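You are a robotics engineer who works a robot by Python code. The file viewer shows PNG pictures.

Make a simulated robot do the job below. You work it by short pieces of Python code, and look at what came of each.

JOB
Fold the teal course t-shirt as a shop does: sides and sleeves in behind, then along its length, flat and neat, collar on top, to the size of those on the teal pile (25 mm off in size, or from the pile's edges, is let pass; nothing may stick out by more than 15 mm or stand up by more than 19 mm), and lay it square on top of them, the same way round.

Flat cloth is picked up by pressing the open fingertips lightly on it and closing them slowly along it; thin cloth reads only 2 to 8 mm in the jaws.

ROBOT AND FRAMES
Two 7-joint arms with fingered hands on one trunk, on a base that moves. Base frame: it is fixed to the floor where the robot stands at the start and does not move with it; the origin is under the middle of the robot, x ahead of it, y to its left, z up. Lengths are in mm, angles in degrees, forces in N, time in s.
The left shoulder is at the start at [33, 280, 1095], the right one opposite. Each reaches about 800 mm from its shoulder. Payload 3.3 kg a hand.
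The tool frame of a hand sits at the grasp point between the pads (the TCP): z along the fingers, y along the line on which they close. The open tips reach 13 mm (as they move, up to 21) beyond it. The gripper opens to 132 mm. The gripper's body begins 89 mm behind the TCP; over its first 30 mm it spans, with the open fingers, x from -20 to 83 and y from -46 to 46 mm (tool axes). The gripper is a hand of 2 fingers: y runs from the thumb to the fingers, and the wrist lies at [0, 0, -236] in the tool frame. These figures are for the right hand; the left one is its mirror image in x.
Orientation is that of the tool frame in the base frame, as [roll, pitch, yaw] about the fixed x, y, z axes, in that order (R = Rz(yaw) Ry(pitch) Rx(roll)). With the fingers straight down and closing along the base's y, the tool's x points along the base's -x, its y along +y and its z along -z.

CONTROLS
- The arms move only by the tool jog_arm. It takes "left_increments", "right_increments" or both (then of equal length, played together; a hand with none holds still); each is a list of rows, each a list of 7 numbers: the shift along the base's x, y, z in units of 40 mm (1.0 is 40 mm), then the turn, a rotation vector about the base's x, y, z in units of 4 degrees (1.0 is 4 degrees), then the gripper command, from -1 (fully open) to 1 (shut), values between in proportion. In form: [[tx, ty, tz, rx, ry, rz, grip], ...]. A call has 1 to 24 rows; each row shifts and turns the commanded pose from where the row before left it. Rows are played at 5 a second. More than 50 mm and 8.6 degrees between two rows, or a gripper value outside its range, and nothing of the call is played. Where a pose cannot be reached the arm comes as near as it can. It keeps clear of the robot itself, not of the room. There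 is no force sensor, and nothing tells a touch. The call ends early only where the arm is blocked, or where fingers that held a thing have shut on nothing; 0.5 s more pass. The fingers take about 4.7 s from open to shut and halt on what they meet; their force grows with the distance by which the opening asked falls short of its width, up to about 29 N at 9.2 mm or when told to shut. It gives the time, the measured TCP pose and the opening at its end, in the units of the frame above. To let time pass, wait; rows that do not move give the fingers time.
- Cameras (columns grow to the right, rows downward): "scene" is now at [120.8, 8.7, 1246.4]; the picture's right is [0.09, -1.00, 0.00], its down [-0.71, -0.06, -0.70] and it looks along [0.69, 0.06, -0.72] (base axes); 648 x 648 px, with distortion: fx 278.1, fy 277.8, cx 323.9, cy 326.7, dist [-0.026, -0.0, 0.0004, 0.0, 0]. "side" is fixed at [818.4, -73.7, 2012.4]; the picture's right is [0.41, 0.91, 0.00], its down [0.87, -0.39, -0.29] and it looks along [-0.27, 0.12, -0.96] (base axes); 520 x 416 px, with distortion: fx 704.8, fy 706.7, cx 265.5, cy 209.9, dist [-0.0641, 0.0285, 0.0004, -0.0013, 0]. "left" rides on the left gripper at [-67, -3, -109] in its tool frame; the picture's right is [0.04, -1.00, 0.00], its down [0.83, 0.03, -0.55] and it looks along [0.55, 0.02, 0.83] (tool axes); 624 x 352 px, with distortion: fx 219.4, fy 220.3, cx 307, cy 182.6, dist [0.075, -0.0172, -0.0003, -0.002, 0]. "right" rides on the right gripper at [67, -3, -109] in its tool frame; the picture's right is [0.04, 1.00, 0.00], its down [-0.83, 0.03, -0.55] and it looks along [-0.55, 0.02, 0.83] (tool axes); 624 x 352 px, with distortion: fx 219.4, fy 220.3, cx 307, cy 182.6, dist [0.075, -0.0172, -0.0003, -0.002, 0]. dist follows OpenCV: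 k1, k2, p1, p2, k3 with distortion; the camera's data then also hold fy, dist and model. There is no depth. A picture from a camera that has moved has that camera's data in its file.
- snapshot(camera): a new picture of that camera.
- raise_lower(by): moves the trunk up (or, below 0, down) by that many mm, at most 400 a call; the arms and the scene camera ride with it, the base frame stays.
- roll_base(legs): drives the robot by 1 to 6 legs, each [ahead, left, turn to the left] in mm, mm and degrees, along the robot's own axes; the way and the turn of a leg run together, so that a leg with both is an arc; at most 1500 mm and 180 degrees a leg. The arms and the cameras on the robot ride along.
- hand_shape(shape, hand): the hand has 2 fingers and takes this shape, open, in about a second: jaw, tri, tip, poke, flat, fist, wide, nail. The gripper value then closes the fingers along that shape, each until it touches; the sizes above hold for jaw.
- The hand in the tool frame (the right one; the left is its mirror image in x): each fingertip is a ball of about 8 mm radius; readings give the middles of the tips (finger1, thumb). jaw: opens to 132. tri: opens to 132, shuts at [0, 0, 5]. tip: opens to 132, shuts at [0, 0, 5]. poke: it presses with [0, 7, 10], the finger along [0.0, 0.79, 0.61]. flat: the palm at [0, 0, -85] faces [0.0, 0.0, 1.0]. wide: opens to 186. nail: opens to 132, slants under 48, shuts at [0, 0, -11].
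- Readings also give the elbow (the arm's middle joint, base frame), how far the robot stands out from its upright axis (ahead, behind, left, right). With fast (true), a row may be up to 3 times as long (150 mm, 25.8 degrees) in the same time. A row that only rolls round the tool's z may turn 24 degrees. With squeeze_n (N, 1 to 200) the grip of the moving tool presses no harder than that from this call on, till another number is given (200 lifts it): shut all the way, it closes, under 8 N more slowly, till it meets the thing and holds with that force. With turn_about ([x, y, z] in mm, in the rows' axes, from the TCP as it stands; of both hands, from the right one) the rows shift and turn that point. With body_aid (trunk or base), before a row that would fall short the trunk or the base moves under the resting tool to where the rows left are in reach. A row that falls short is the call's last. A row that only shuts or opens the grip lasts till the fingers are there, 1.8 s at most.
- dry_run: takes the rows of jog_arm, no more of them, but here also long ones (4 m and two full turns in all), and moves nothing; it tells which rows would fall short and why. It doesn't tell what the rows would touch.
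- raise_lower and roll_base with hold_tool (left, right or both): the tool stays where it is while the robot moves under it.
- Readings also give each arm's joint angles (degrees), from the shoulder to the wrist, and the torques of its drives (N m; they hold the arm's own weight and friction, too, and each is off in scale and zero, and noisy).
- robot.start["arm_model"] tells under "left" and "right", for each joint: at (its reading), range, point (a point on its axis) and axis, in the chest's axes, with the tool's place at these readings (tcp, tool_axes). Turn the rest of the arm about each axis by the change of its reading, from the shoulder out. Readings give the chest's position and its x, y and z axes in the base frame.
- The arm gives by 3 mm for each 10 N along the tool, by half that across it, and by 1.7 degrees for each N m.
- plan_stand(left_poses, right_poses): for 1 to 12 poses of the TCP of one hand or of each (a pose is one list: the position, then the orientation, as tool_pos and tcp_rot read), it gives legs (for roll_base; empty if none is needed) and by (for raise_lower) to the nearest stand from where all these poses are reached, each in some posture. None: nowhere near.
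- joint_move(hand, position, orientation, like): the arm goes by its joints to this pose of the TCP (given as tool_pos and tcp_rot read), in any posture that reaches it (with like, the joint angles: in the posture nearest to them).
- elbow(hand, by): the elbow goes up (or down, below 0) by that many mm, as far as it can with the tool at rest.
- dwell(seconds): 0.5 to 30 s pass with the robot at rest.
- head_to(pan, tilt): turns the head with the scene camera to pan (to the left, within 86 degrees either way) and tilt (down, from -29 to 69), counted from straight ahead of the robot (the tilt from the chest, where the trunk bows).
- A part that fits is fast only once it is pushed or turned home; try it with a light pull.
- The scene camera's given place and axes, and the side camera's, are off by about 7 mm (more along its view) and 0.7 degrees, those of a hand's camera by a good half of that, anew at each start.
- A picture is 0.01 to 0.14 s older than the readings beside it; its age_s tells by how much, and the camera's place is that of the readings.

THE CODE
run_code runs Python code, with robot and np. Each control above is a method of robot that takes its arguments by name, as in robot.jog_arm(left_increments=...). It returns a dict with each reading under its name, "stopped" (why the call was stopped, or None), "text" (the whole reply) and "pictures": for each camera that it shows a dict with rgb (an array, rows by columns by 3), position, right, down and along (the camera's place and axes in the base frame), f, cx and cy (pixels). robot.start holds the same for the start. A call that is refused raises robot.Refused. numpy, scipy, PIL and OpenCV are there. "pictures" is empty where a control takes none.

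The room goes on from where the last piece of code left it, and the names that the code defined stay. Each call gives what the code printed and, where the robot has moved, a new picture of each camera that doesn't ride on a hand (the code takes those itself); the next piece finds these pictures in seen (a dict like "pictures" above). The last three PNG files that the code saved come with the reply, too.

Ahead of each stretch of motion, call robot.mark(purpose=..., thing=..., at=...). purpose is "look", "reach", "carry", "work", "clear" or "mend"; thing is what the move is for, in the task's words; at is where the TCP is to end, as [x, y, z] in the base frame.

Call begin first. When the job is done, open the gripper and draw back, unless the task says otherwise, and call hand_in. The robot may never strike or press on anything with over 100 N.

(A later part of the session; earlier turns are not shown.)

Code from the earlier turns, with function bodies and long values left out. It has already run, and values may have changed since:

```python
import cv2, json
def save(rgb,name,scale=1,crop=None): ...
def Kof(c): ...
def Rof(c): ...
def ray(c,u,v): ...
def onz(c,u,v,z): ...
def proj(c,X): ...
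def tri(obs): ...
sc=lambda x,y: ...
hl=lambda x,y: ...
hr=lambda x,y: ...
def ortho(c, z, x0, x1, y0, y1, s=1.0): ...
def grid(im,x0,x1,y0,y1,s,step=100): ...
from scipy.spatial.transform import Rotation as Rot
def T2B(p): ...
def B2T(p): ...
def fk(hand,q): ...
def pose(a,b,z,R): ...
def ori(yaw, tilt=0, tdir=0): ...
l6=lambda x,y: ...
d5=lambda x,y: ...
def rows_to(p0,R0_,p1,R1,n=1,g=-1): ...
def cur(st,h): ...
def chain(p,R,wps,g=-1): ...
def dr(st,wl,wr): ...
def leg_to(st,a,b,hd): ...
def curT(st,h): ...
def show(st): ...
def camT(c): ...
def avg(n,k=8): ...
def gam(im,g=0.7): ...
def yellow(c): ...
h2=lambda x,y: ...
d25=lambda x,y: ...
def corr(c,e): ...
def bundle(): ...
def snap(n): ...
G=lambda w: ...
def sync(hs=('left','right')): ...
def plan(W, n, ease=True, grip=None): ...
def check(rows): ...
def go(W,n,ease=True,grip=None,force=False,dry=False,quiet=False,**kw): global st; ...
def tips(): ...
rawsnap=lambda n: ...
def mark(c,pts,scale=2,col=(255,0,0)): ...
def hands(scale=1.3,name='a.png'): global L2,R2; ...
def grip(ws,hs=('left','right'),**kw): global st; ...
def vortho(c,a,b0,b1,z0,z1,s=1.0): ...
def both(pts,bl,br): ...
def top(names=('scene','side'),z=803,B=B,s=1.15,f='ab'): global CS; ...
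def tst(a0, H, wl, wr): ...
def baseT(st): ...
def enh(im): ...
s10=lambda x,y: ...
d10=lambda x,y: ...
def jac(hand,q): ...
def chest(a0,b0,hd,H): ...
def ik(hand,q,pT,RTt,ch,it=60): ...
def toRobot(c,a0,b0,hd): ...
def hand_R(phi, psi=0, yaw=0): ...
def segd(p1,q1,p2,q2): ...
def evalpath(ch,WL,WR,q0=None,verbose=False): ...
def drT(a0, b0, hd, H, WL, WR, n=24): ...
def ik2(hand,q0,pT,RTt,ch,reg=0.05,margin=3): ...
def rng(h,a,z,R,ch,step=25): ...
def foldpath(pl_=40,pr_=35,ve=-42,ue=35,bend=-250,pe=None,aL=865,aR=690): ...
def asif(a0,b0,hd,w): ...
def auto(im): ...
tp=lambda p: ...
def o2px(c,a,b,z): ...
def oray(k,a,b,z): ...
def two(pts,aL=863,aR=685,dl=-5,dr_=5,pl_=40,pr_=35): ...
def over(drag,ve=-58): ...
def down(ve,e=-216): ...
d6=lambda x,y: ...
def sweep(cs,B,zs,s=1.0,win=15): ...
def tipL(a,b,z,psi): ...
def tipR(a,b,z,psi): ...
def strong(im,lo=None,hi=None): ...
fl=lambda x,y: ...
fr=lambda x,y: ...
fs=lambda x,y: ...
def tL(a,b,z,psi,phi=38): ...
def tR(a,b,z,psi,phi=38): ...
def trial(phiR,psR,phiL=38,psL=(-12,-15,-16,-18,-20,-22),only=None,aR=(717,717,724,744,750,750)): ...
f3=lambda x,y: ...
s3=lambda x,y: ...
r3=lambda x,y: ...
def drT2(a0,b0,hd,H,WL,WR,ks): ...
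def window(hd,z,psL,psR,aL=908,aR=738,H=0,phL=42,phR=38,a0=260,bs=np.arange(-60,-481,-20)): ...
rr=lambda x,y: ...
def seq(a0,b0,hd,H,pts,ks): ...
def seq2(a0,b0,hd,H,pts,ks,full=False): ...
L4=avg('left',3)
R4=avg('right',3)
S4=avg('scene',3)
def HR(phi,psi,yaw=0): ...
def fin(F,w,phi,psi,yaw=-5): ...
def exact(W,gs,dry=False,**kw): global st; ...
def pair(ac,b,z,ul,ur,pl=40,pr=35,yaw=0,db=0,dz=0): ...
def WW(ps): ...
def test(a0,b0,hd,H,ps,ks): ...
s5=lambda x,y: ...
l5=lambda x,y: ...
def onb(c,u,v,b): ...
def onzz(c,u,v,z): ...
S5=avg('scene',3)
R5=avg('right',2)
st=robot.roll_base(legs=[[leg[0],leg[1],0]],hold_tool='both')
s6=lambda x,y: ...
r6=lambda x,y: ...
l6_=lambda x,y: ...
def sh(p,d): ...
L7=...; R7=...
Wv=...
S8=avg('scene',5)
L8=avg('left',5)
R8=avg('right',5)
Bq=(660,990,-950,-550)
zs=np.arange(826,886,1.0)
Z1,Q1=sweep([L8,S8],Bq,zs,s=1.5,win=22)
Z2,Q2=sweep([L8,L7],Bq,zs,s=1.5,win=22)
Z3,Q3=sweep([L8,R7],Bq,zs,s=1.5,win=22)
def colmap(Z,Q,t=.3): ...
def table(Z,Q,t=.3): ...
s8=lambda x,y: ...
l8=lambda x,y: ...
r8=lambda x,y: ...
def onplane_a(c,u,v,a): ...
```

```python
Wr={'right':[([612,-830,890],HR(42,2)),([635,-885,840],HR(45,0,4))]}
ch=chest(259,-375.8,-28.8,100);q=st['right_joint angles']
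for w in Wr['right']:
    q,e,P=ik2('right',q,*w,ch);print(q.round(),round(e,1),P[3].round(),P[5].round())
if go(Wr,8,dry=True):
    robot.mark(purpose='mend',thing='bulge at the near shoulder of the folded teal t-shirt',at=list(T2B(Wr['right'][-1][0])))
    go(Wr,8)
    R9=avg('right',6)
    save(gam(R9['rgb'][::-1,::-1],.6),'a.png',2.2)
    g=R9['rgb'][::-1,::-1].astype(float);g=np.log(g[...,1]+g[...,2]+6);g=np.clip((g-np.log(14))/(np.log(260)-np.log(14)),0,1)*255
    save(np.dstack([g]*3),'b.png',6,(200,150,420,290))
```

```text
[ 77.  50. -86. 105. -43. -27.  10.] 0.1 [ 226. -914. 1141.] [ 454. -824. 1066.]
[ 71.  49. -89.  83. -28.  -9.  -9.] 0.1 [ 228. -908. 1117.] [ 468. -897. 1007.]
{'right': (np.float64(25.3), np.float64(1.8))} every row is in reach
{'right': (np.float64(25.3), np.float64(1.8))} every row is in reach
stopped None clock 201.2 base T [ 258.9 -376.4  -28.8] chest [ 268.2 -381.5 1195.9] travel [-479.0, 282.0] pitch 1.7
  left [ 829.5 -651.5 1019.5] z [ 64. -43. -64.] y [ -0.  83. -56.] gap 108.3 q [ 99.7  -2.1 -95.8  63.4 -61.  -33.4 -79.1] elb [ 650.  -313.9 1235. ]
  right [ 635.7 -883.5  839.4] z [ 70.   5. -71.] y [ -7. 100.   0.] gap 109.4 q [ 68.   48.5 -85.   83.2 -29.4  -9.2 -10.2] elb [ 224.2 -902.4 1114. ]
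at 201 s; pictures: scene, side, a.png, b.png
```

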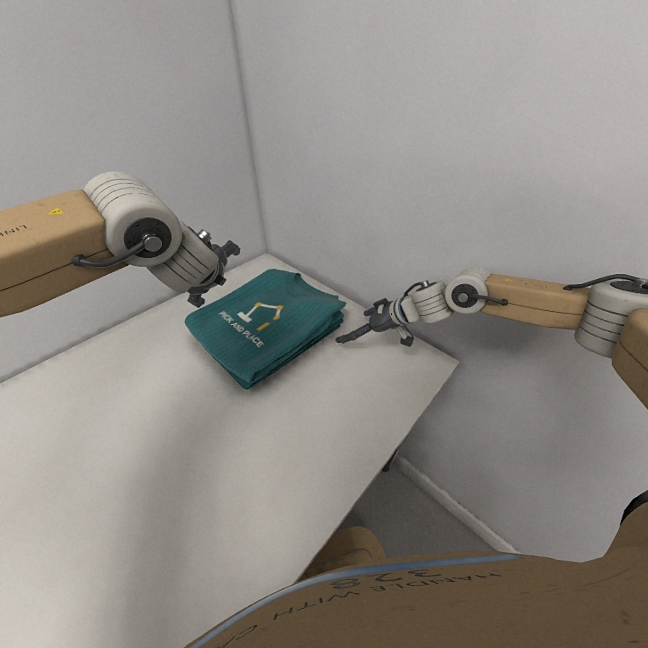

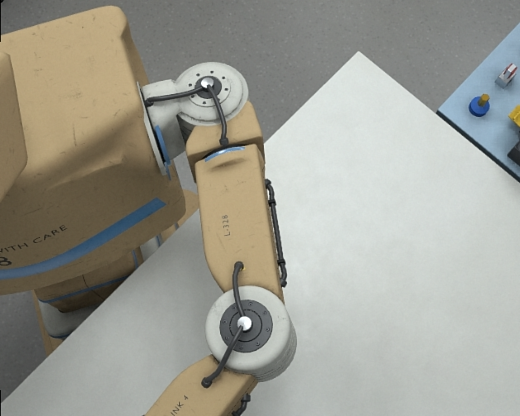

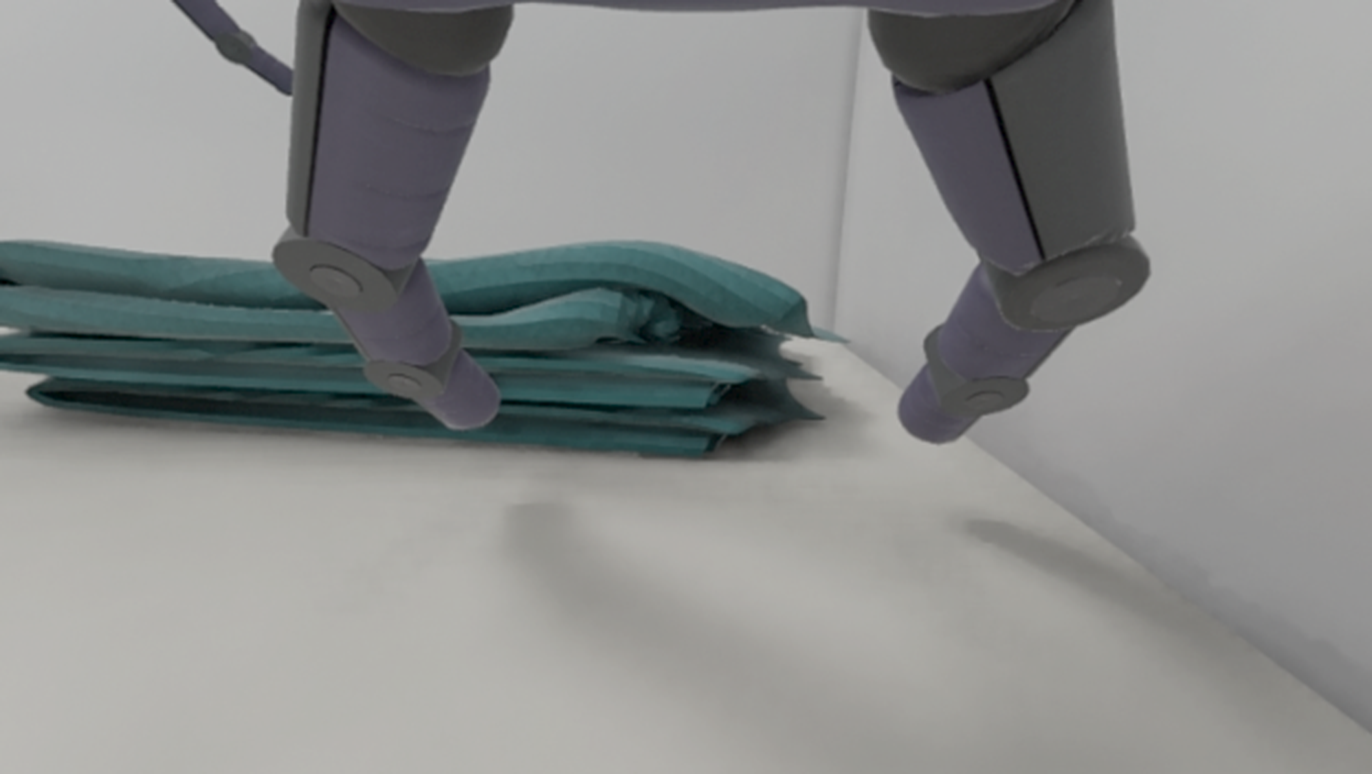

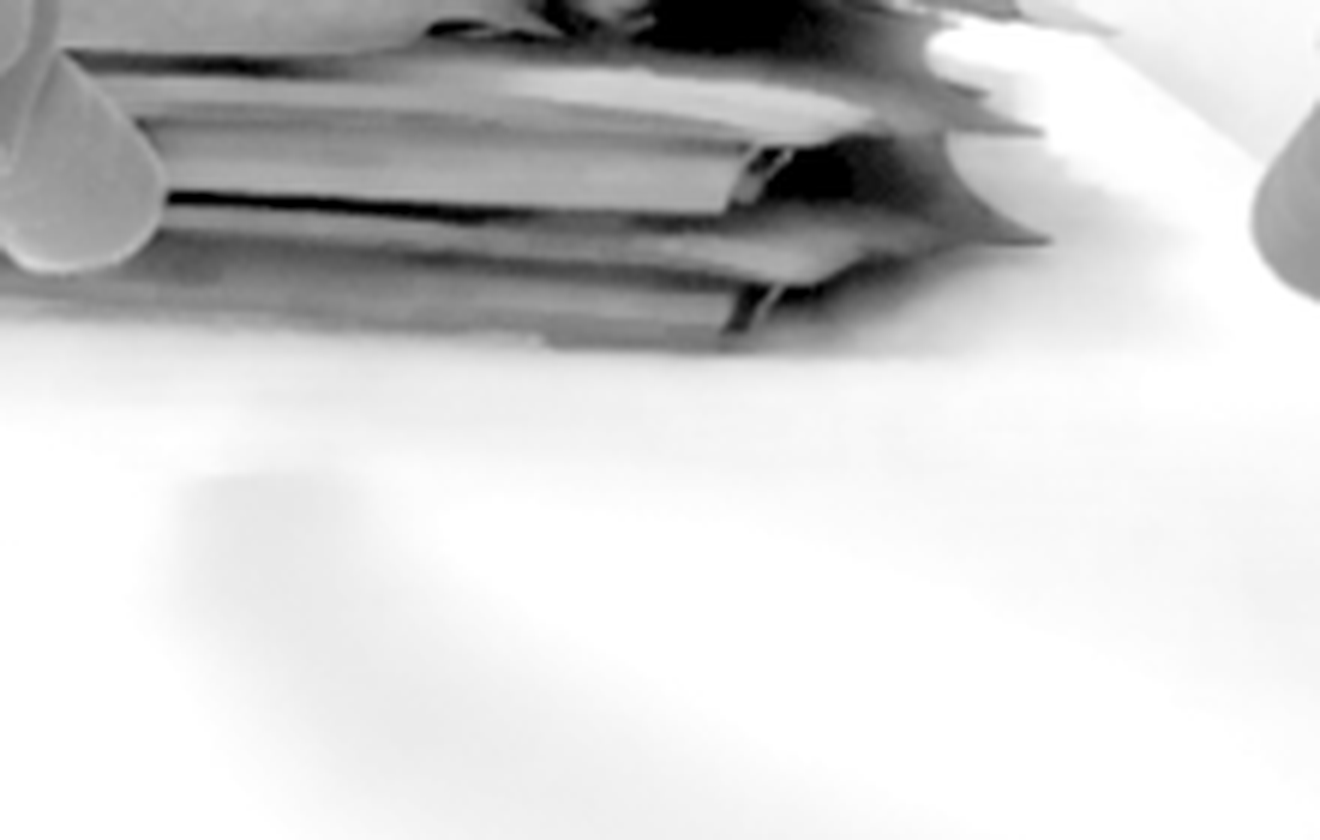

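```python
R9=avg('right',16)
def lg(im,lo=10,hi=220):
    g=np.asarray(im,float);g=np.log(g[...,1]+g[...,2]+6);g=np.clip((g-np.log(lo))/(np.log(hi)-np.log(lo)),0,1)*255;return np.dstack([g]*3)
save(lg(R9['rgb'][::-1,::-1]),'a.png',9,(225,98,395,185))
save(lg(R8['rgb'][::-1,::-1]),'b.png',11,(350,175,480,245))
print(R9['position'])
r9=lambda x,y:(R9,623-(x/2.2-.27),351-(y/2.2-.27))
for x,y in [(20,240),(150,252),(270,263),(450,258),(540,248),(620,240),(700,252),(780,282),(812,337),(620,290),(610,345),(480,350),(560,352),(700,457),(500,447)]: print((x,y),[onplane_a(*r9(x,y),a).round(0) for a in (690,705,745)])
```

```text
[ 512.3 -895.7  871. ]
(20, 240) [array([ 690., -618.,  876.]), array([ 705., -595.,  876.]), array([ 745., -532.,  877.])]
(150, 252) [array([ 690., -670.,  872.]), array([ 705., -651.,  873.]), array([ 745., -601.,  873.])]
(270, 263) [array([ 690., -717.,  870.]), array([ 705., -702.,  870.]), array([ 745., -661.,  869.])]
(450, 258) [array([ 690., -786.,  874.]), array([ 705., -777.,  874.]), array([ 745., -752.,  874.])]
(540, 248) [array([ 690., -821.,  878.]), array([ 705., -814.,  879.]), array([ 745., -798.,  880.])]
(620, 240) [array([ 690., -851.,  881.]), array([ 705., -847.,  882.]), array([ 745., -837.,  885.])]
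(700, 252) [array([ 690., -880.,  878.]), array([ 705., -878.,  878.]), array([ 745., -875.,  880.])]
(780, 282) [array([ 690., -908.,  868.]), array([ 705., -910.,  867.]), array([ 745., -912.,  867.])]
(812, 337) [array([ 690., -921.,  848.]), array([ 705., -923.,  847.]), array([ 745., -929.,  842.])]
(620, 290) [array([ 690., -850.,  864.]), array([ 705., -846.,  863.]), array([ 745., -836.,  862.])]
(610, 345) [array([ 690., -846.,  843.]), array([ 705., -842.,  841.]), array([ 745., -831.,  835.])]
(480, 350) [array([ 690., -795.,  839.]), array([ 705., -786.,  837.]), array([ 745., -764.,  830.])]
(560, 352) [array([ 690., -826.,  840.]), array([ 705., -821.,  837.]), array([ 745., -805.,  830.])]
(700, 457) [array([ 690., -881.,  800.]), array([ 705., -880.,  794.]), array([ 745., -877.,  778.])]
(500, 447) [array([ 690., -800.,  800.]), array([ 705., -792.,  794.]), array([ 745., -771.,  779.])]
at 201 s; pictures: a.png, b.png
```

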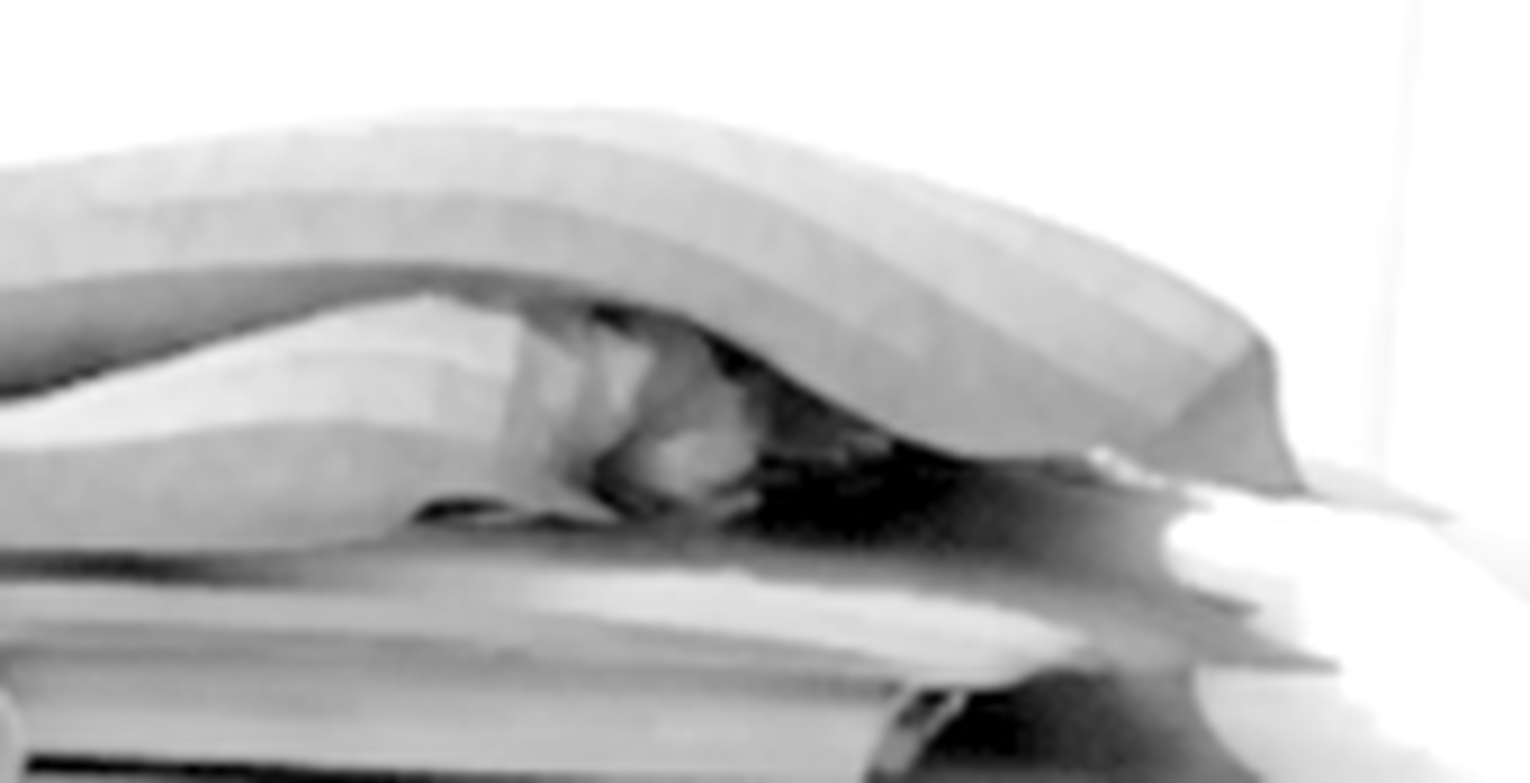

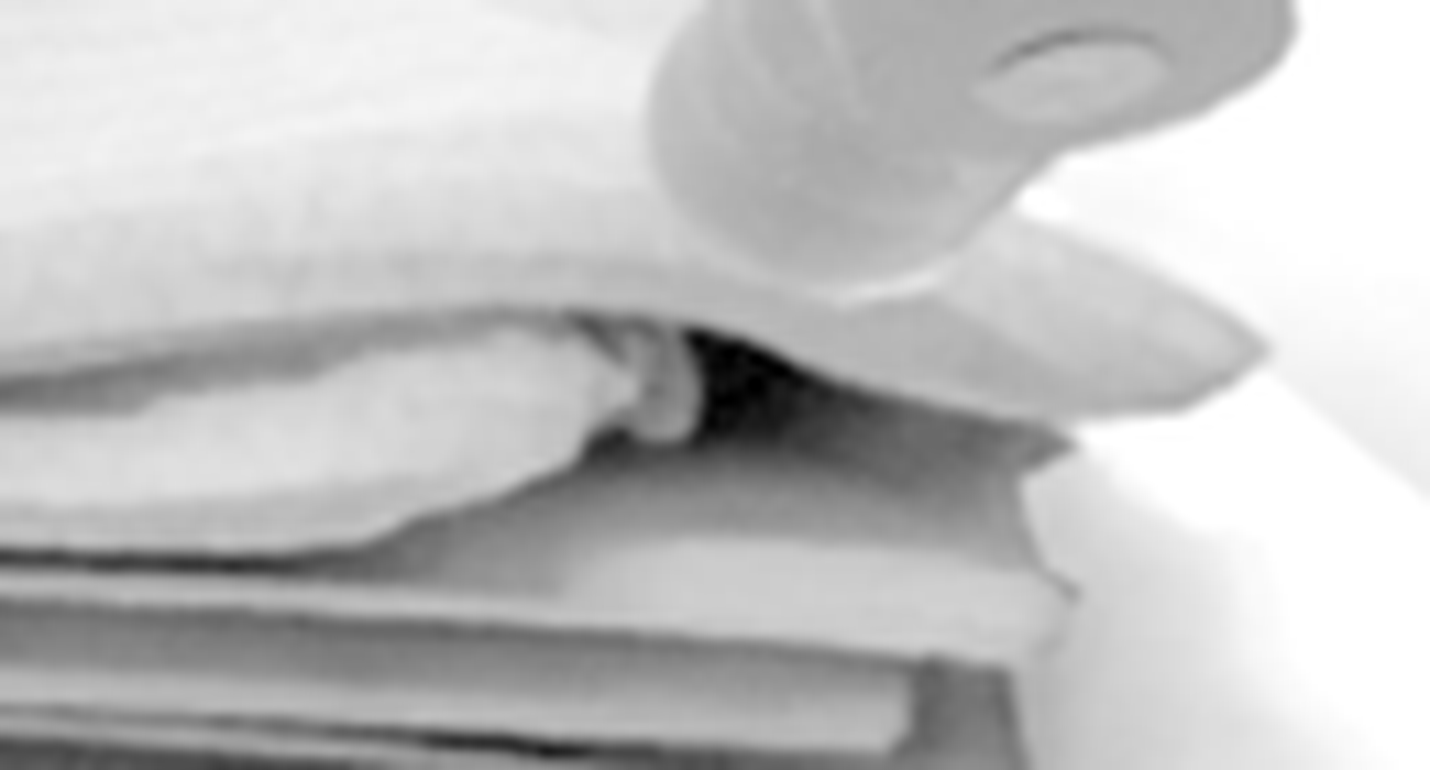

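```python
def ycent(c,P,r=9):
    u,v=proj(c,np.array([P],float))[0];im=np.asarray(c['rgb'],float);u0,v0=int(round(u)),int(round(v))
    sub=im[v0-r:v0+r+1,u0-r:u0+r+1];w=np.clip(sub[...,0]-sub[...,2]-15,0,None)
    yy,xx=np.mgrid[-r:r+1,-r:r+1]
    return (c,u0+(w*xx).sum()/w.sum(),v0+(w*yy).sum()/w.sum()) if w.sum()>0 else None
J={'j0':[869,-752,856],'j1':[817,-785,856],'j2':[789,-754,858]}
for n,P in J.items():
    o={k:ycent(c,P,r) for k,c,r in [('L8',L8,8),('S8',S8,4),('R8',R8,5),('R7',R7,8),('L7',L7,8)]}
    print(n,{k:(None if v is None else (np.array(v[1:])-proj(v[0],np.array([P],float))[0]).round(1).tolist()) for k,v in o.items()})
    print('   L8+S8',tri([o['L8'],o['S8']]),' L8+R7',tri([o['L8'],o['R7']]),' L8+R8',tri([o['L8'],o['R8']]) if o['R8'] else None)
# pile top from the earlier views
S5p=S5
for n,P in {'pj0':[864,-744,832],'pj1':[814,-780,832]}.items():
    o={k:ycent(c,P,r) for k,c,r in [('L4',L4,10),('S5',S5,4),('R5',R5,6),('R4',R4,8),('S4',S4,3)]}
    o={k:v for k,v in o.items() if v}
    print(n,list(o),tri(list(o.values())))
```

```text
j0 {'L8': [-0.7, 0.7], 'S8': [-0.2, 0.3], 'R8': [-1.0, 0.4], 'R7': [-0.2, 0.4], 'L7': [-0.9, -5.8]}
   L8+S8 (array([ 867.8, -750.5,  856.5]), [0.0, 0.0])  L8+R7 (array([ 867.6, -750.5,  857. ]), [0.3, 0.3])  L8+R8 (array([ 868.3, -752.6,  856.2]), [1.6, 1.6])
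j1 {'L8': [-0.9, -0.1], 'S8': [-0.6, 0.5], 'R8': [0.8, 0.5], 'R7': [0.9, -0.7], 'L7': None}
   L8+S8 (array([ 817.2, -783.1,  855.8]), [0.3, 0.3])  L8+R7 (array([ 817.1, -784.3,  855.1]), [0.3, 0.3])  L8+R8 (array([ 817.2, -783.4,  856.5]), [0.3, 0.3])
j2 {'L8': [-1.7, -0.7], 'S8': [-1.4, 0.1], 'R8': None, 'R7': [1.4, 2.0], 'L7': None}
   L8+S8 (array([ 790.2, -750.5,  859.3]), [0.0, 0.0])  L8+R7 (array([ 789.6, -751.5,  859.2]), [1.0, 1.0])  L8+R8 None
pj0 ['L4', 'S5', 'R5', 'R4', 'S4'] (array([ 860.4, -743.2,  833.1]), [0.9, 0.5, 0.6, 0.7, 0.5])
pj1 ['S5', 'R4', 'S4'] (array([ 812.2, -776.7,  831.4]), [0.3, 0.1, 0.2])
at 201 s; pictures: none, as the robot has not moved
```

```python
a9=lambda x,y:(R9,623-(225+x/9-.44),351-(98+y/9-.44))
b8=lambda x,y:(R8,623-(350+x/11-.45),351-(175+y/11-.45))
for n,pts in {'knob bottom':[a9(690,497),b8(662,438)],'knob right':[a9(757,440),b8(700,385)],'rib tip':[a9(650,352),b8(635,385)],'tube top':[a9(430,297),b8(510,335)],'tube end top':[a9(520,320),b8(570,340)],'slit':[a9(415,520),b8(400,525)],'sliver':[a9(620,520),b8(585,452)],'shoulder':[a9(1265,345),b8(1272,350)],'sh low':[a9(1305,490),b8(1185,408)],'sh low2':[a9(970,460),b8(1050,420)]}.items(): print(n,tri(pts))
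# orthographic side views at several depths
def sideview(c,a,b0,b1,z0,z1,s=9):
    bs=np.arange(b1,b0,-1/s);zz=np.arange(z1,z0,-1/s);Zg,Bg=np.meshgrid(zz,bs,indexing='ij')
    uv=proj(c,np.stack([np.full(Bg.size,a),Bg.ravel(),Zg.ravel()],1)).astype(np.float32)
    im=cv2.remap(np.asarray(c['rgb']).astype(np.float32),uv[:,0].reshape(Bg.shape),uv[:,1].reshape(Bg.shape),cv2.INTER_CUBIC)
    im=lg(np.clip(im,0,255)).astype(np.uint8).copy()
    for b in range(int(np.ceil(b0/20))*20,int(b1),20):
        x=int((b1-b)*s);cv2.line(im,(x,0),(x,12),(255,0,0),1);cv2.putText(im,str(b),(x+2,22),0,.45,(255,0,0),1)
    for z in range(int(np.ceil(z0/10))*10,int(z1),10):
        y=int((z1-z)*s);cv2.line(im,(0,y),(12,y),(255,0,0),1);cv2.putText(im,str(z),(14,y+4),0,.45,(255,0,0),1)
    return im
save(np.vstack([sideview(c,695,-930,-780,820,890,7) for c in (R9,R8)]),'a.png')
```

```text
knob bottom (array([ 701.8, -864.6,  845.4]), [0.1, 0.1])
knob right (array([ 706.4, -870. ,  850. ]), [0.8, 0.8])
rib tip (array([ 695.6, -859.9,  857.4]), [2.9, 2.9])
tube top (array([ 688.2, -842.9,  864.1]), [0.4, 0.4])
tube end top (array([ 691.8, -850.1,  862. ]), [0.5, 0.5])
slit (array([ 694. , -837.7,  841.2]), [2.7, 2.7])
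sliver (array([ 702.8, -857.5,  842.8]), [0.1, 0.1])
shoulder (array([ 695.9, -917.9,  861.4]), [0.0, 0.0])
sh low (array([ 714.6, -924.3,  845.3]), [1.1, 1.1])
sh low2 (array([ 689.7, -893.6,  853.5]), [2.9, 2.9])
at 201 s; pictures: a.png
```

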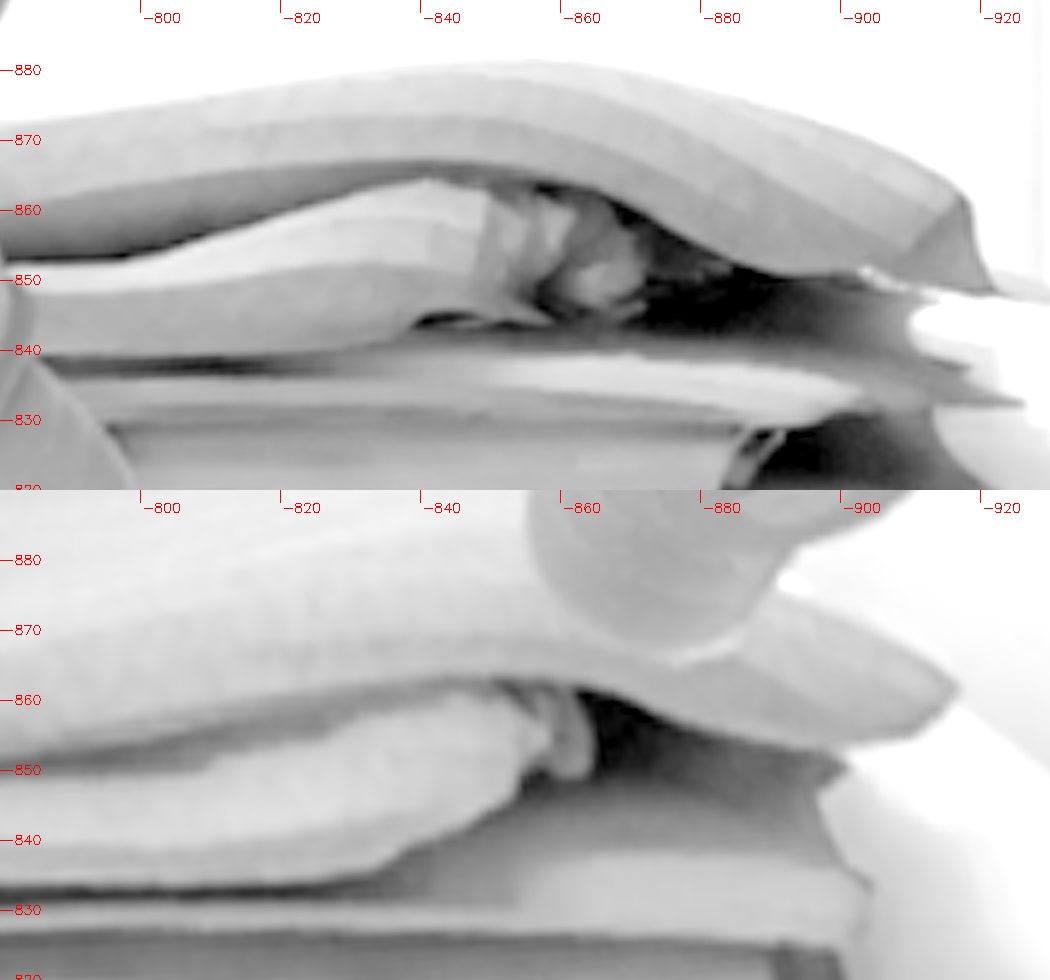

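```python
p,R=curT(st,'right')
def toolpt(c,u,v,x):
    p0=R.T@(np.array(c['position'])-p);d=R.T@(onplane_a(c,u,v,900)-np.array(c['position']));return p0+d*(x-p0[0])/d[0]
for n,xy,x in [('th tip',(935,410),0),('th dj',(985,397),10),('th mj',(1075,300),13),('f tip',(467,398),0),('f dj',(403,380),10),('f mj',(335,281),13)]: print(n,toolpt(*r9(*xy),x).round(1))
tips()
def spat(phi,yaw=0,roll=0):
    # right hand: fingers lean phi to +a, thumb below, camera to the left
    return Rot.from_euler('z',yaw,degrees=True).as_matrix()@hand_R(phi,0)@Rot.from_euler('z',90+roll,degrees=True).as_matrix()
print(spat(55).round(2))
```

```text
th tip [  0.  -64.    4.9]
th dj [ 10.  -62.5 -18.8]
th mj [ 13.  -58.4 -52.4]
f tip [ 0.  61.9  5.1]
f dj [ 10.   62.8 -19.7]
f mj [ 13.   54.8 -53.3]
  left tool [[0.0, 62.4, 5.6], [0.0, -64.0, 5.3]] T [[832.8, -602.2, 981.0], [833.2, -706.8, 1051.9]] off cmd [-0.5  3.5 -0.5] tq [10.3, -0.04, 6.01, 0.08, 0.94, -0.46, -0.04]
  right tool [[0.2, 62.7, 5.7], [0.1, -64.2, 5.2]] T [[635.2, -820.7, 835.3], [643.7, -947.3, 835.6]] off cmd [ 0.7  1.5 -0.6] tq [13.79, 2.77, 5.83, 1.04, 0.98, 0.06, -0.05]
[[-0.   0.6  0.8]
 [ 1.   0.   0. ]
 [-0.   0.8 -0.6]]
at 201 s; pictures: none, as the robot has not moved
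```

```python
r7=lambda x,y:(R9,623-(x/1.7-.2),351-((y-598)/1.7-.2))
for n,xy,x in [('45 tip',(625,915),0),('45 dj',(668,905),10),('45 mj',(780,840),13),('7 tip',(565,910),0),('7 dj',(608,905),10),('7 mj',(725,855),13)]: print(n,toolpt(*r7(*xy),x).round(1))
OW=80
def th(a,b,z,phi=72,yaw=0,roll=0,w=None):
    w=OW if w is None else w
    R=spat(phi,yaw,roll); return (np.array([a,b,z],float)-R@np.array([0,-(w/2+9.2),5.]),R)
for phi,yaw in [(72,0),(72,-12),(65,-8)]:
    mid=(np.array([625,-845,885.]),Rot.from_euler('z',0,degrees=True).as_matrix()@hand_R(55,0)@Rot.from_euler('z',40,degrees=True).as_matrix())
    Wr={'right':[mid,th(660,-808,858,phi,yaw),th(725,-808,860,phi,yaw),th(725,-808,895,phi,yaw),th(725,-808,852,phi,yaw),th(720,-900,850,phi,yaw),th(660,-905,850,phi,yaw)]}
    q=st['right_joint angles'];print(phi,yaw)
    for w in Wr['right']:
        q,e,P=ik2('right',q,*w,ch);print('  ',q.round(),round(e,1),P[3].round(),P[5].round())
    go(Wr,24,dry=True,grip={'right':G(OW)})
```

```text
45 tip [  0.  -31.6   7.2]
45 dj [ 10.  -38.2 -17.2]
45 mj [ 13.  -50.9 -49.2]
7 tip [  0.  -10.3   4.8]
7 dj [ 10.  -21.5 -16.3]
7 mj [ 13.  -42.2 -44. ]
72 0
   [ 58.  55. -76. 103. -20. -24.  30.] 0.1 [ 183. -910. 1095.] [ 431. -845. 1021.]
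   [ 42.  46. -65. 100.   3. -22.  59.] 0.0 [ 189. -876. 1031.] [ 446. -808.  979.]
   [ 49.  35. -65.  85.  -2. -19.  59.] 0.0 [ 249. -856. 1028.] [ 511. -808.  981.]
   [ 52.  37. -64.  90.  -7. -23.  63.] 0.0 [ 248. -866. 1043.] [ 511. -808. 1016.]
   [ 48.  34. -66.  83.  -1. -18.  59.] 0.0 [ 249. -853. 1025.] [ 511. -808.  973.]
   [ 53.  37. -64.  68.  -6.  -1.  61.] 0.0 [ 248. -869. 1046.] [ 506. -900.  971.]
   [ 46.  49. -63.  83.  -3.  -3.  63.] 0.0 [ 188. -889. 1051.] [ 446. -905.  971.]
{'right': (np.float64(52.6), np.float64(7.6))} every row is in reach
72 -12
   [ 58.  55. -76. 103. -20. -24.  30.] 0.1 [ 183. -910. 1095.] [ 431. -845. 1021.]
   [ 38.  40. -67. 103.  16. -38.  51.] 0.1 [ 200. -856. 1008.] [ 450. -764.  979.]
   [ 45.  30. -65.  88.  10. -35.  54.] 0.0 [ 257. -835. 1008.] [ 515. -763.  981.]
   [ 47.  31. -63.  93.   4. -40.  57.] 0.0 [ 258. -845. 1020.] [ 515. -763. 1016.]
   [ 45.  29. -66.  87.  11. -34.  54.] 0.0 [ 257. -832. 1005.] [ 515. -764.  973.]
   [ 48.  35. -62.  76.   2. -19.  60.] 0.0 [ 246. -857. 1028.] [ 510. -855.  971.]
   [ 41.  46. -61.  90.   5. -21.  61.] 0.0 [ 188. -877. 1033.] [ 450. -861.  971.]
{'right': (np.float64(54.3), np.float64(7.9))} every row is in reach
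65 -8
   [ 58.  55. -76. 103. -20. -24.  30.] 0.1 [ 183. -910. 1095.] [ 431. -845. 1021.]
   [ 45.  42. -64. 103.  -4. -39.  65.] 0.0 [ 211. -872. 1032.] [ 464. -781. 1005.]
   [ 52.  31. -64.  86.  -8. -35.  65.] 0.0 [ 269. -849. 1033.] [ 529. -781. 1007.]
   [ 54.  32. -61.  91. -15. -38.  69.] 0.0 [ 272. -857. 1046.] [ 529. -781. 1042.]
   [ 51.  31. -65.  85.  -7. -34.  64.] 0.0 [ 269. -847. 1030.] [ 529. -781.  999.]
   [ 54.  35. -62.  72. -13. -18.  65.] 0.0 [ 260. -866. 1050.] [ 524. -872.  997.]
   [ 48.  47. -61.  88. -10. -20.  67.] 0.0 [ 201. -887. 1053.] [ 464. -878.  997.]
{'right': (np.float64(53.4), np.float64(7.7))} every row is in reach
at 201 s; pictures: scene, side
```

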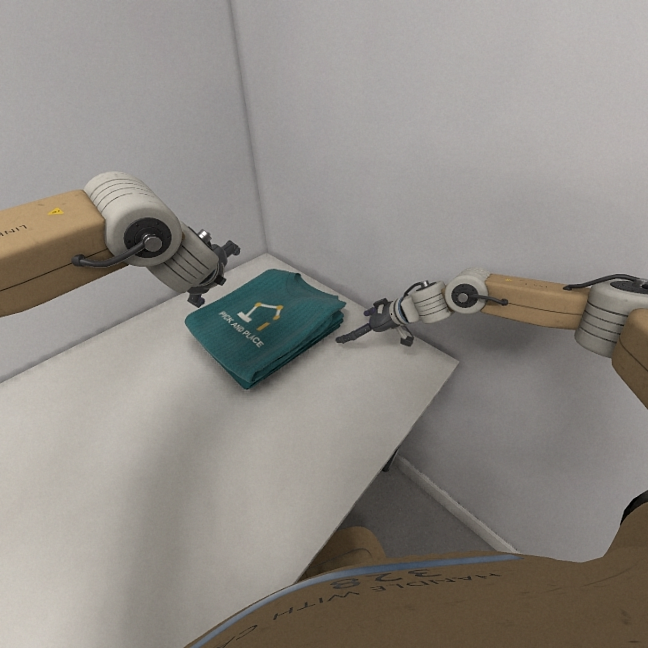

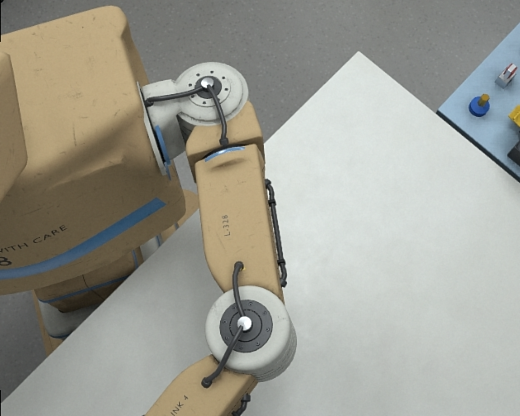

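```python
OW=70
mid=(np.array([628,-848,880.]),hand_R(56,0)@Rot.from_euler('z',42,degrees=True).as_matrix())
Wr={'right':[mid,th(668,-808,857,72,-5)]}
robot.mark(purpose='mend',thing='crumpled hem corner of the folded teal t-shirt',at=list(T2B(Wr['right'][-1][0])))
go(Wr,14,grip={'right':G(OW)});tips()
Ra=avg('right',8)
up=lambda c:np.rot90(np.asarray(c['rgb']),1)
save(gam(up(Ra),.6),'a.png',2.2)
print(Ra['position'],Ra['right'],Ra['down'])
```

```text
{'right': (np.float64(12.5), np.float64(8.6))} every row is in reach
stopped None clock 204.3 base T [ 258.9 -375.8  -28.8] chest [ 268.2 -380.9 1196.4] travel [-479.0, 282.0] pitch 1.7
  left [ 829.5 -651.4 1019.4] z [ 64. -43. -64.] y [ -0.  83. -56.] gap 108.3 q [ 99.7  -2.2 -95.8  63.1 -60.8 -33.4 -79.2] elb [ 650.  -313.9 1235. ]
  right [ 678.  -806.7  900.7] z [ 95.  -8. -31.] y [31. -3. 95.] gap 69.9 q [ 38.8  41.9 -64.5  99.6   7.4 -28.2  55.4] elb [ 195.1 -858.5 1018. ]
  left tool [[0.0, 62.4, 5.6], [0.0, -64.0, 5.3]] T [[832.8, -602.1, 980.9], [833.2, -706.7, 1051.8]] off cmd [-0.5  3.6 -0.6] tq [10.37, -0.58, 6.06, 0.22, 0.98, -0.45, -0.02]
  right tool [[0.3, 42.9, 5.0], [0.3, -44.2, 5.9]] T [[695.9, -808.1, 940.0], [670.0, -805.6, 856.8]] off cmd [1.1 2.  0.1] tq [10.44, 4.11, 5.13, 3.84, 1.19, 0.36, -0.06]
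[ 578.5 -731.8  931.2] [0.3 0.  1. ] [-0.6 -0.8  0.2]
at 204 s; pictures: scene, side, a.png
```

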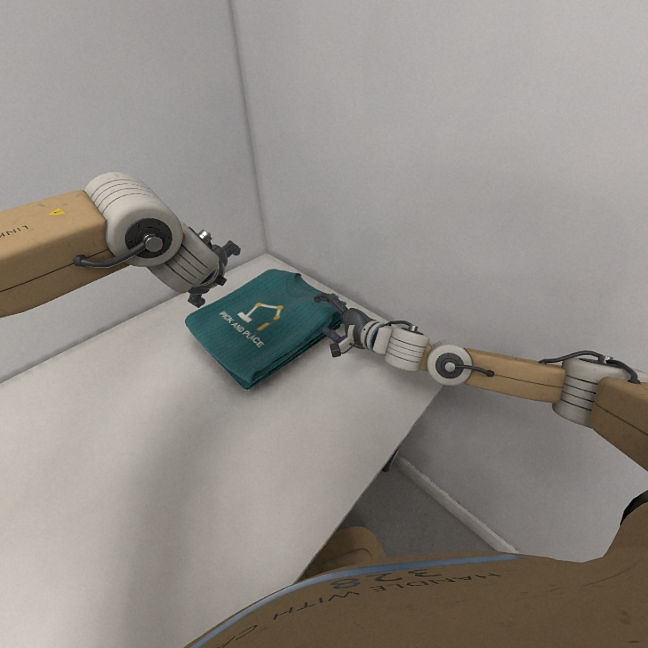

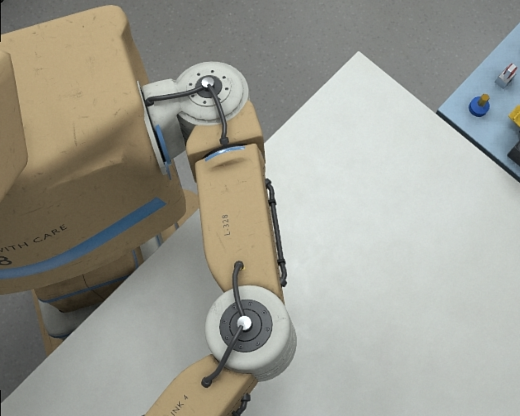

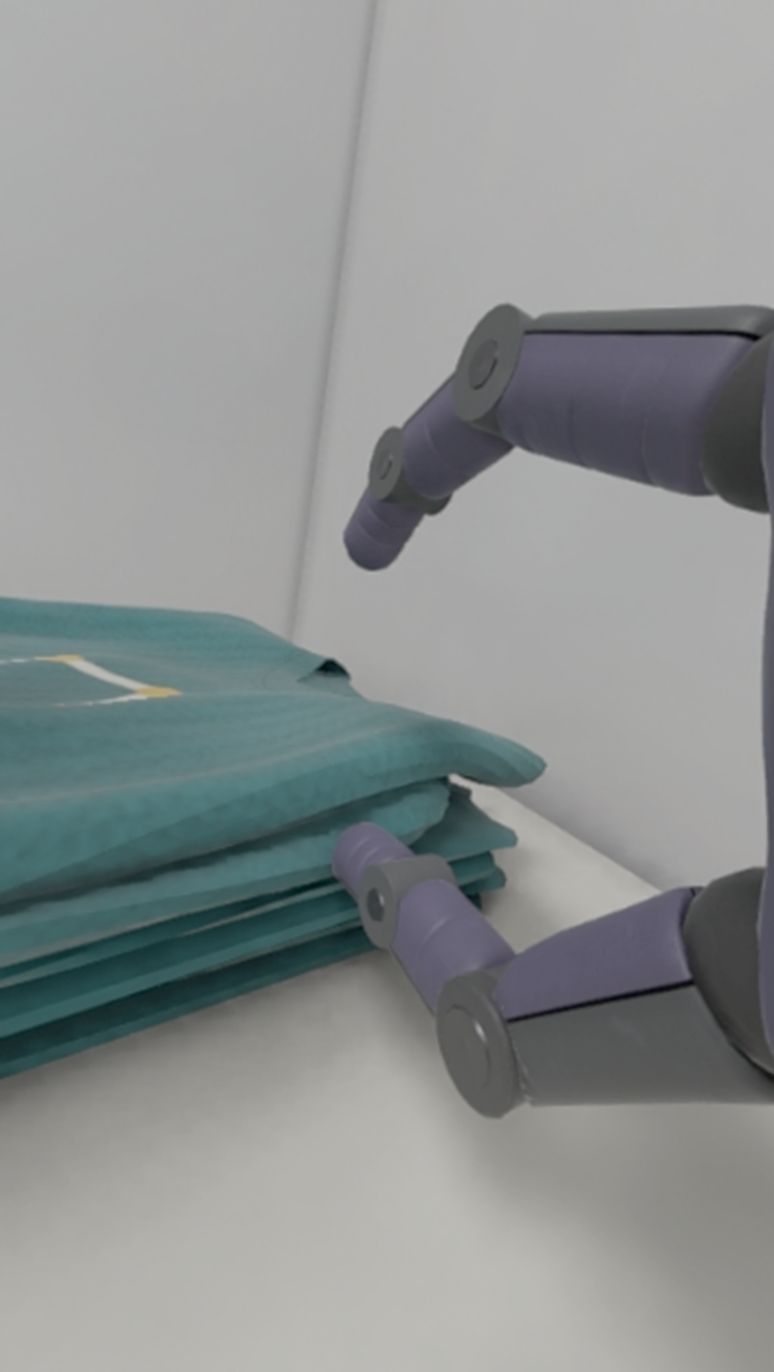

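```python
Wr={'right':[th(688,-809,858,72,-5),th(702,-810,862,72,-5),th(716,-813,872,72,-5),th(724,-820,888,72,-5),th(728,-826,905,72,-5)]}
robot.mark(purpose='mend',thing='crumpled hem corner of the folded teal t-shirt',at=list(T2B(Wr['right'][-1][0])))
go(Wr,9)
Rb=avg('right',8);Lb=avg('left',3);Sb=avg('scene',4)
save(gam(up(Rb),.6),'a.png',3.5,(0,280,352,600))
save(gam(Lb['rgb'],.7),'b.png',2)
save(gam(Sb['rgb'],.7),'c.png',5,(170,240,380,410))
```

```text
{'right': (np.float64(12.3), np.float64(0.0))} every row is in reach
stopped None clock 206.3 base T [ 259.1 -375.8  -28.8] chest [ 268.5 -381.  1196.3] travel [-479.0, 282.0] pitch 1.7
  left [ 829.5 -651.6 1019.5] z [ 64. -43. -64.] y [ -0.  83. -56.] gap 108.3 q [ 99.7  -2.2 -95.8  63.2 -60.9 -33.4 -79.2] elb [ 650.  -313.9 1236. ]
  right [ 737.7 -824.7  948. ] z [ 95.  -9. -31.] y [31. -3. 95.] gap 69.9 q [ 50.   35.8 -61.6  89.9  -5.1 -28.   61.8] elb [ 247.1 -858.8 1041. ]
at 207 s; pictures: scene, side, a.png, b.png, c.png
```

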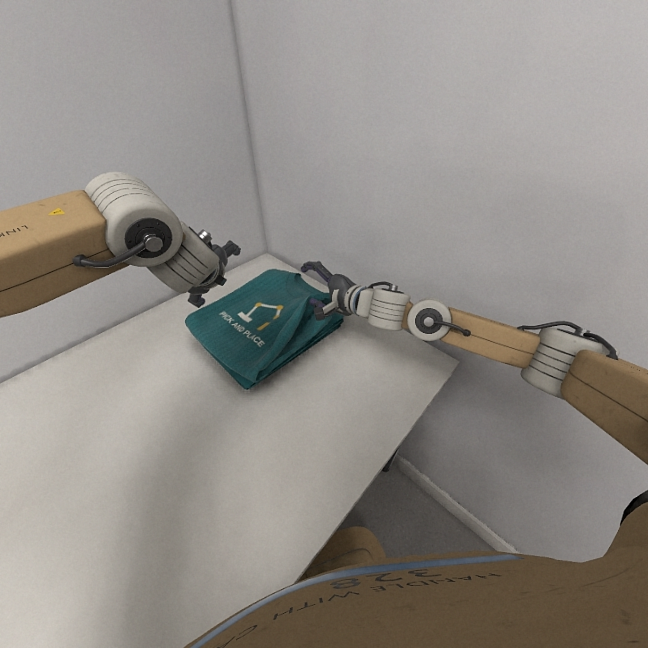

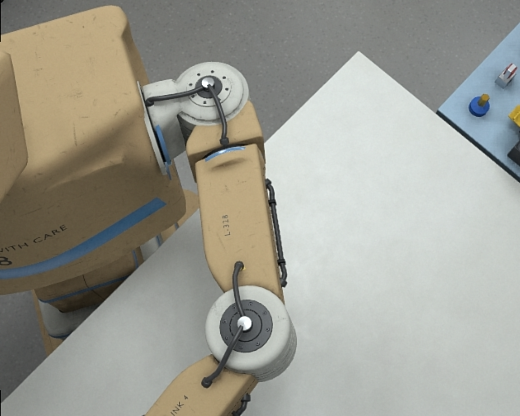

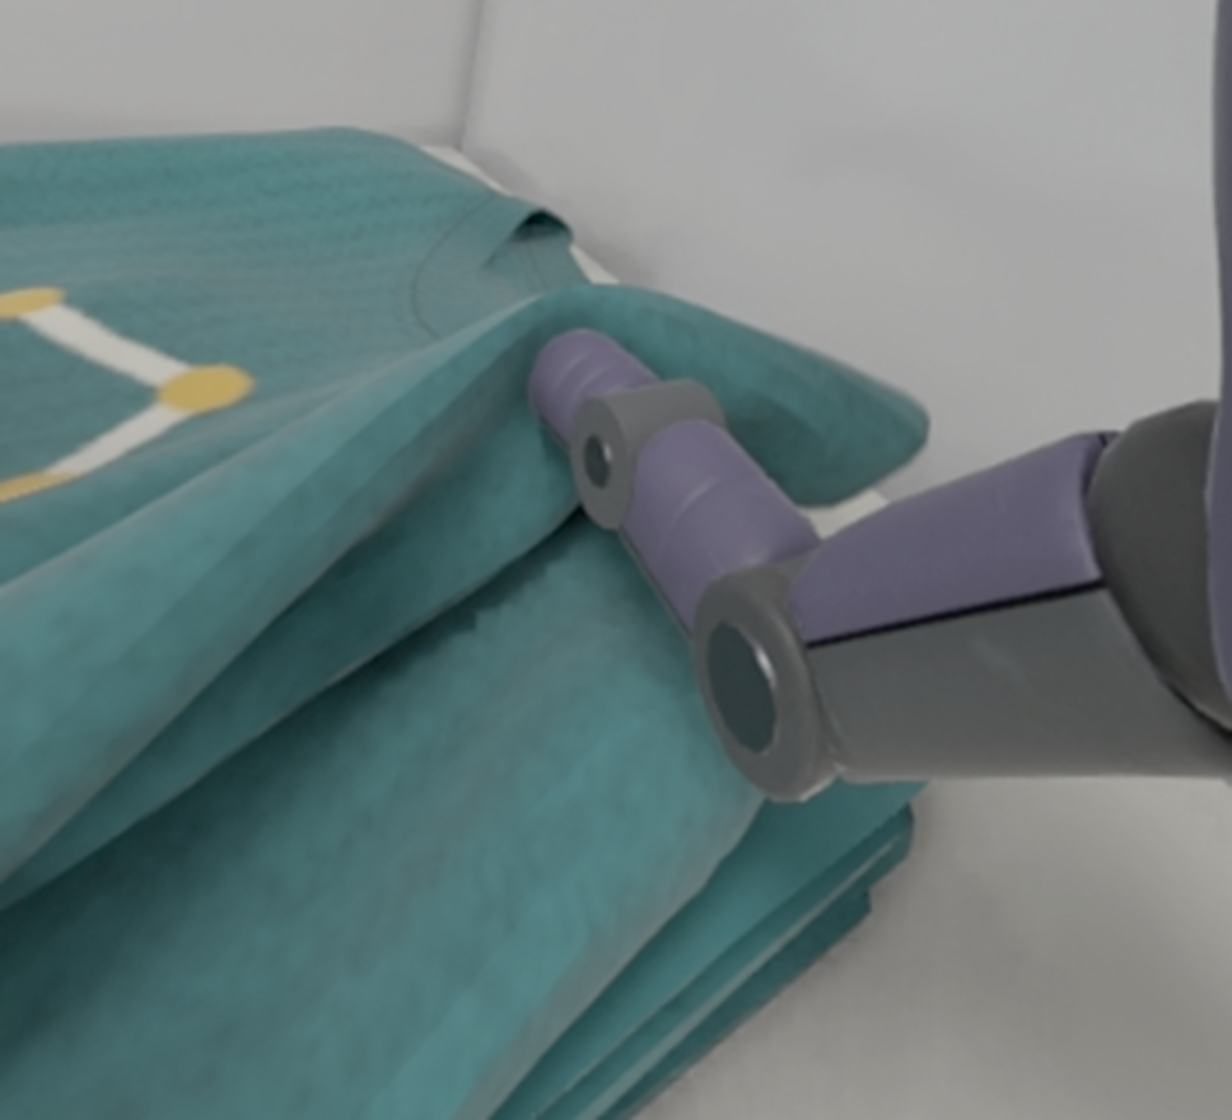

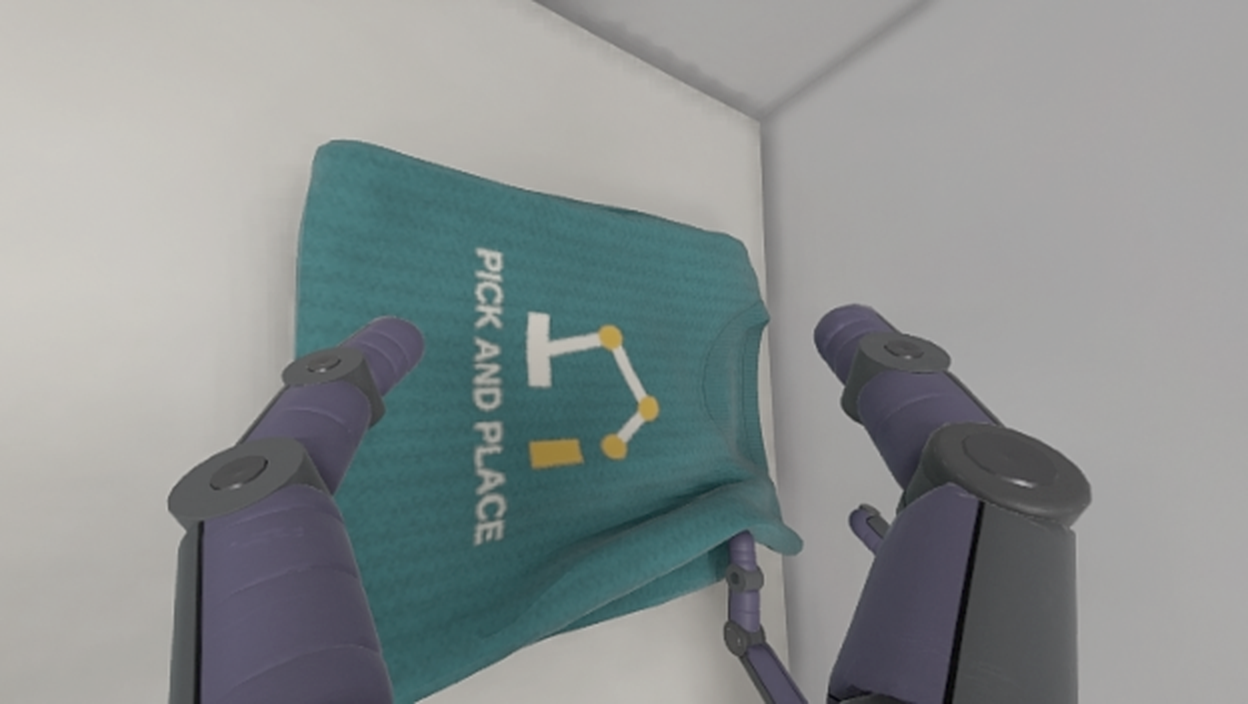

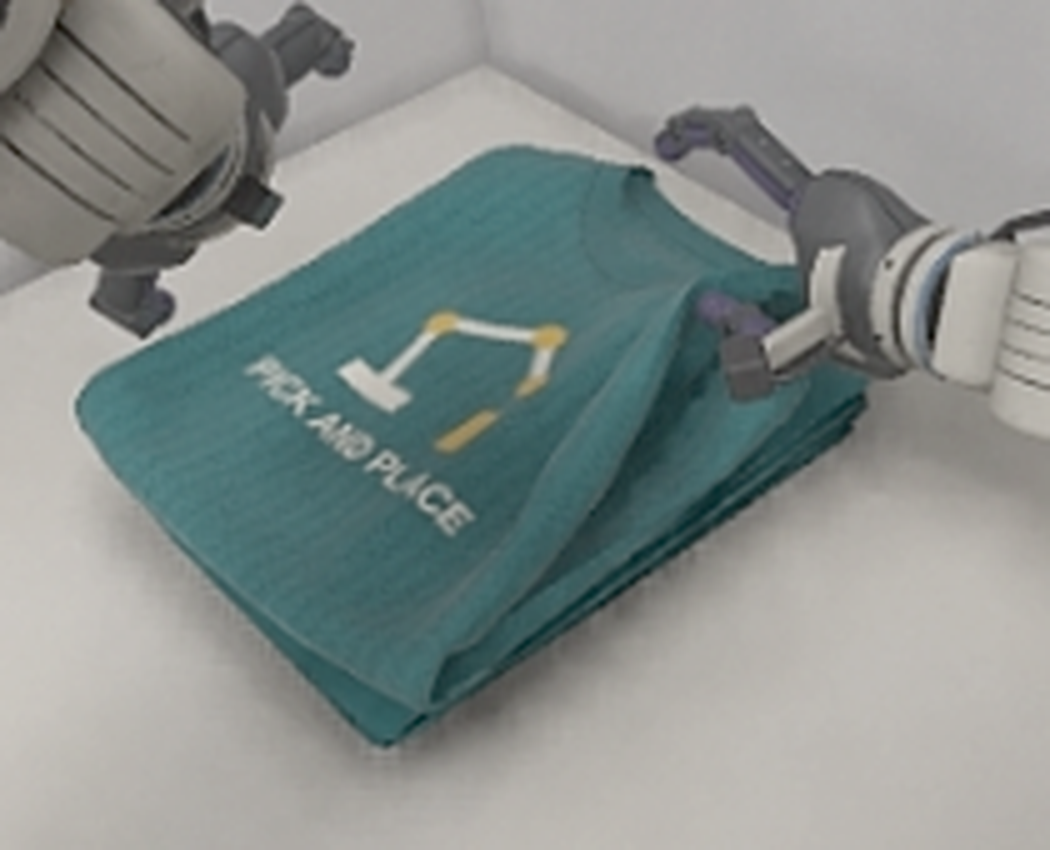

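```python
Bq=(660,800,-930,-740)
ims=[grid(lg(ortho(c,857,*Bq,s=3),30,230).astype(np.uint8),*Bq,3,20) for c in (Rb,Lb,Sb)]
save(np.hstack(ims),'a.png')
save(lg(Lb['rgb'],50,230),'b.png',9,(310,225,420,325))
```

```text
at 207 s; pictures: a.png, b.png
```

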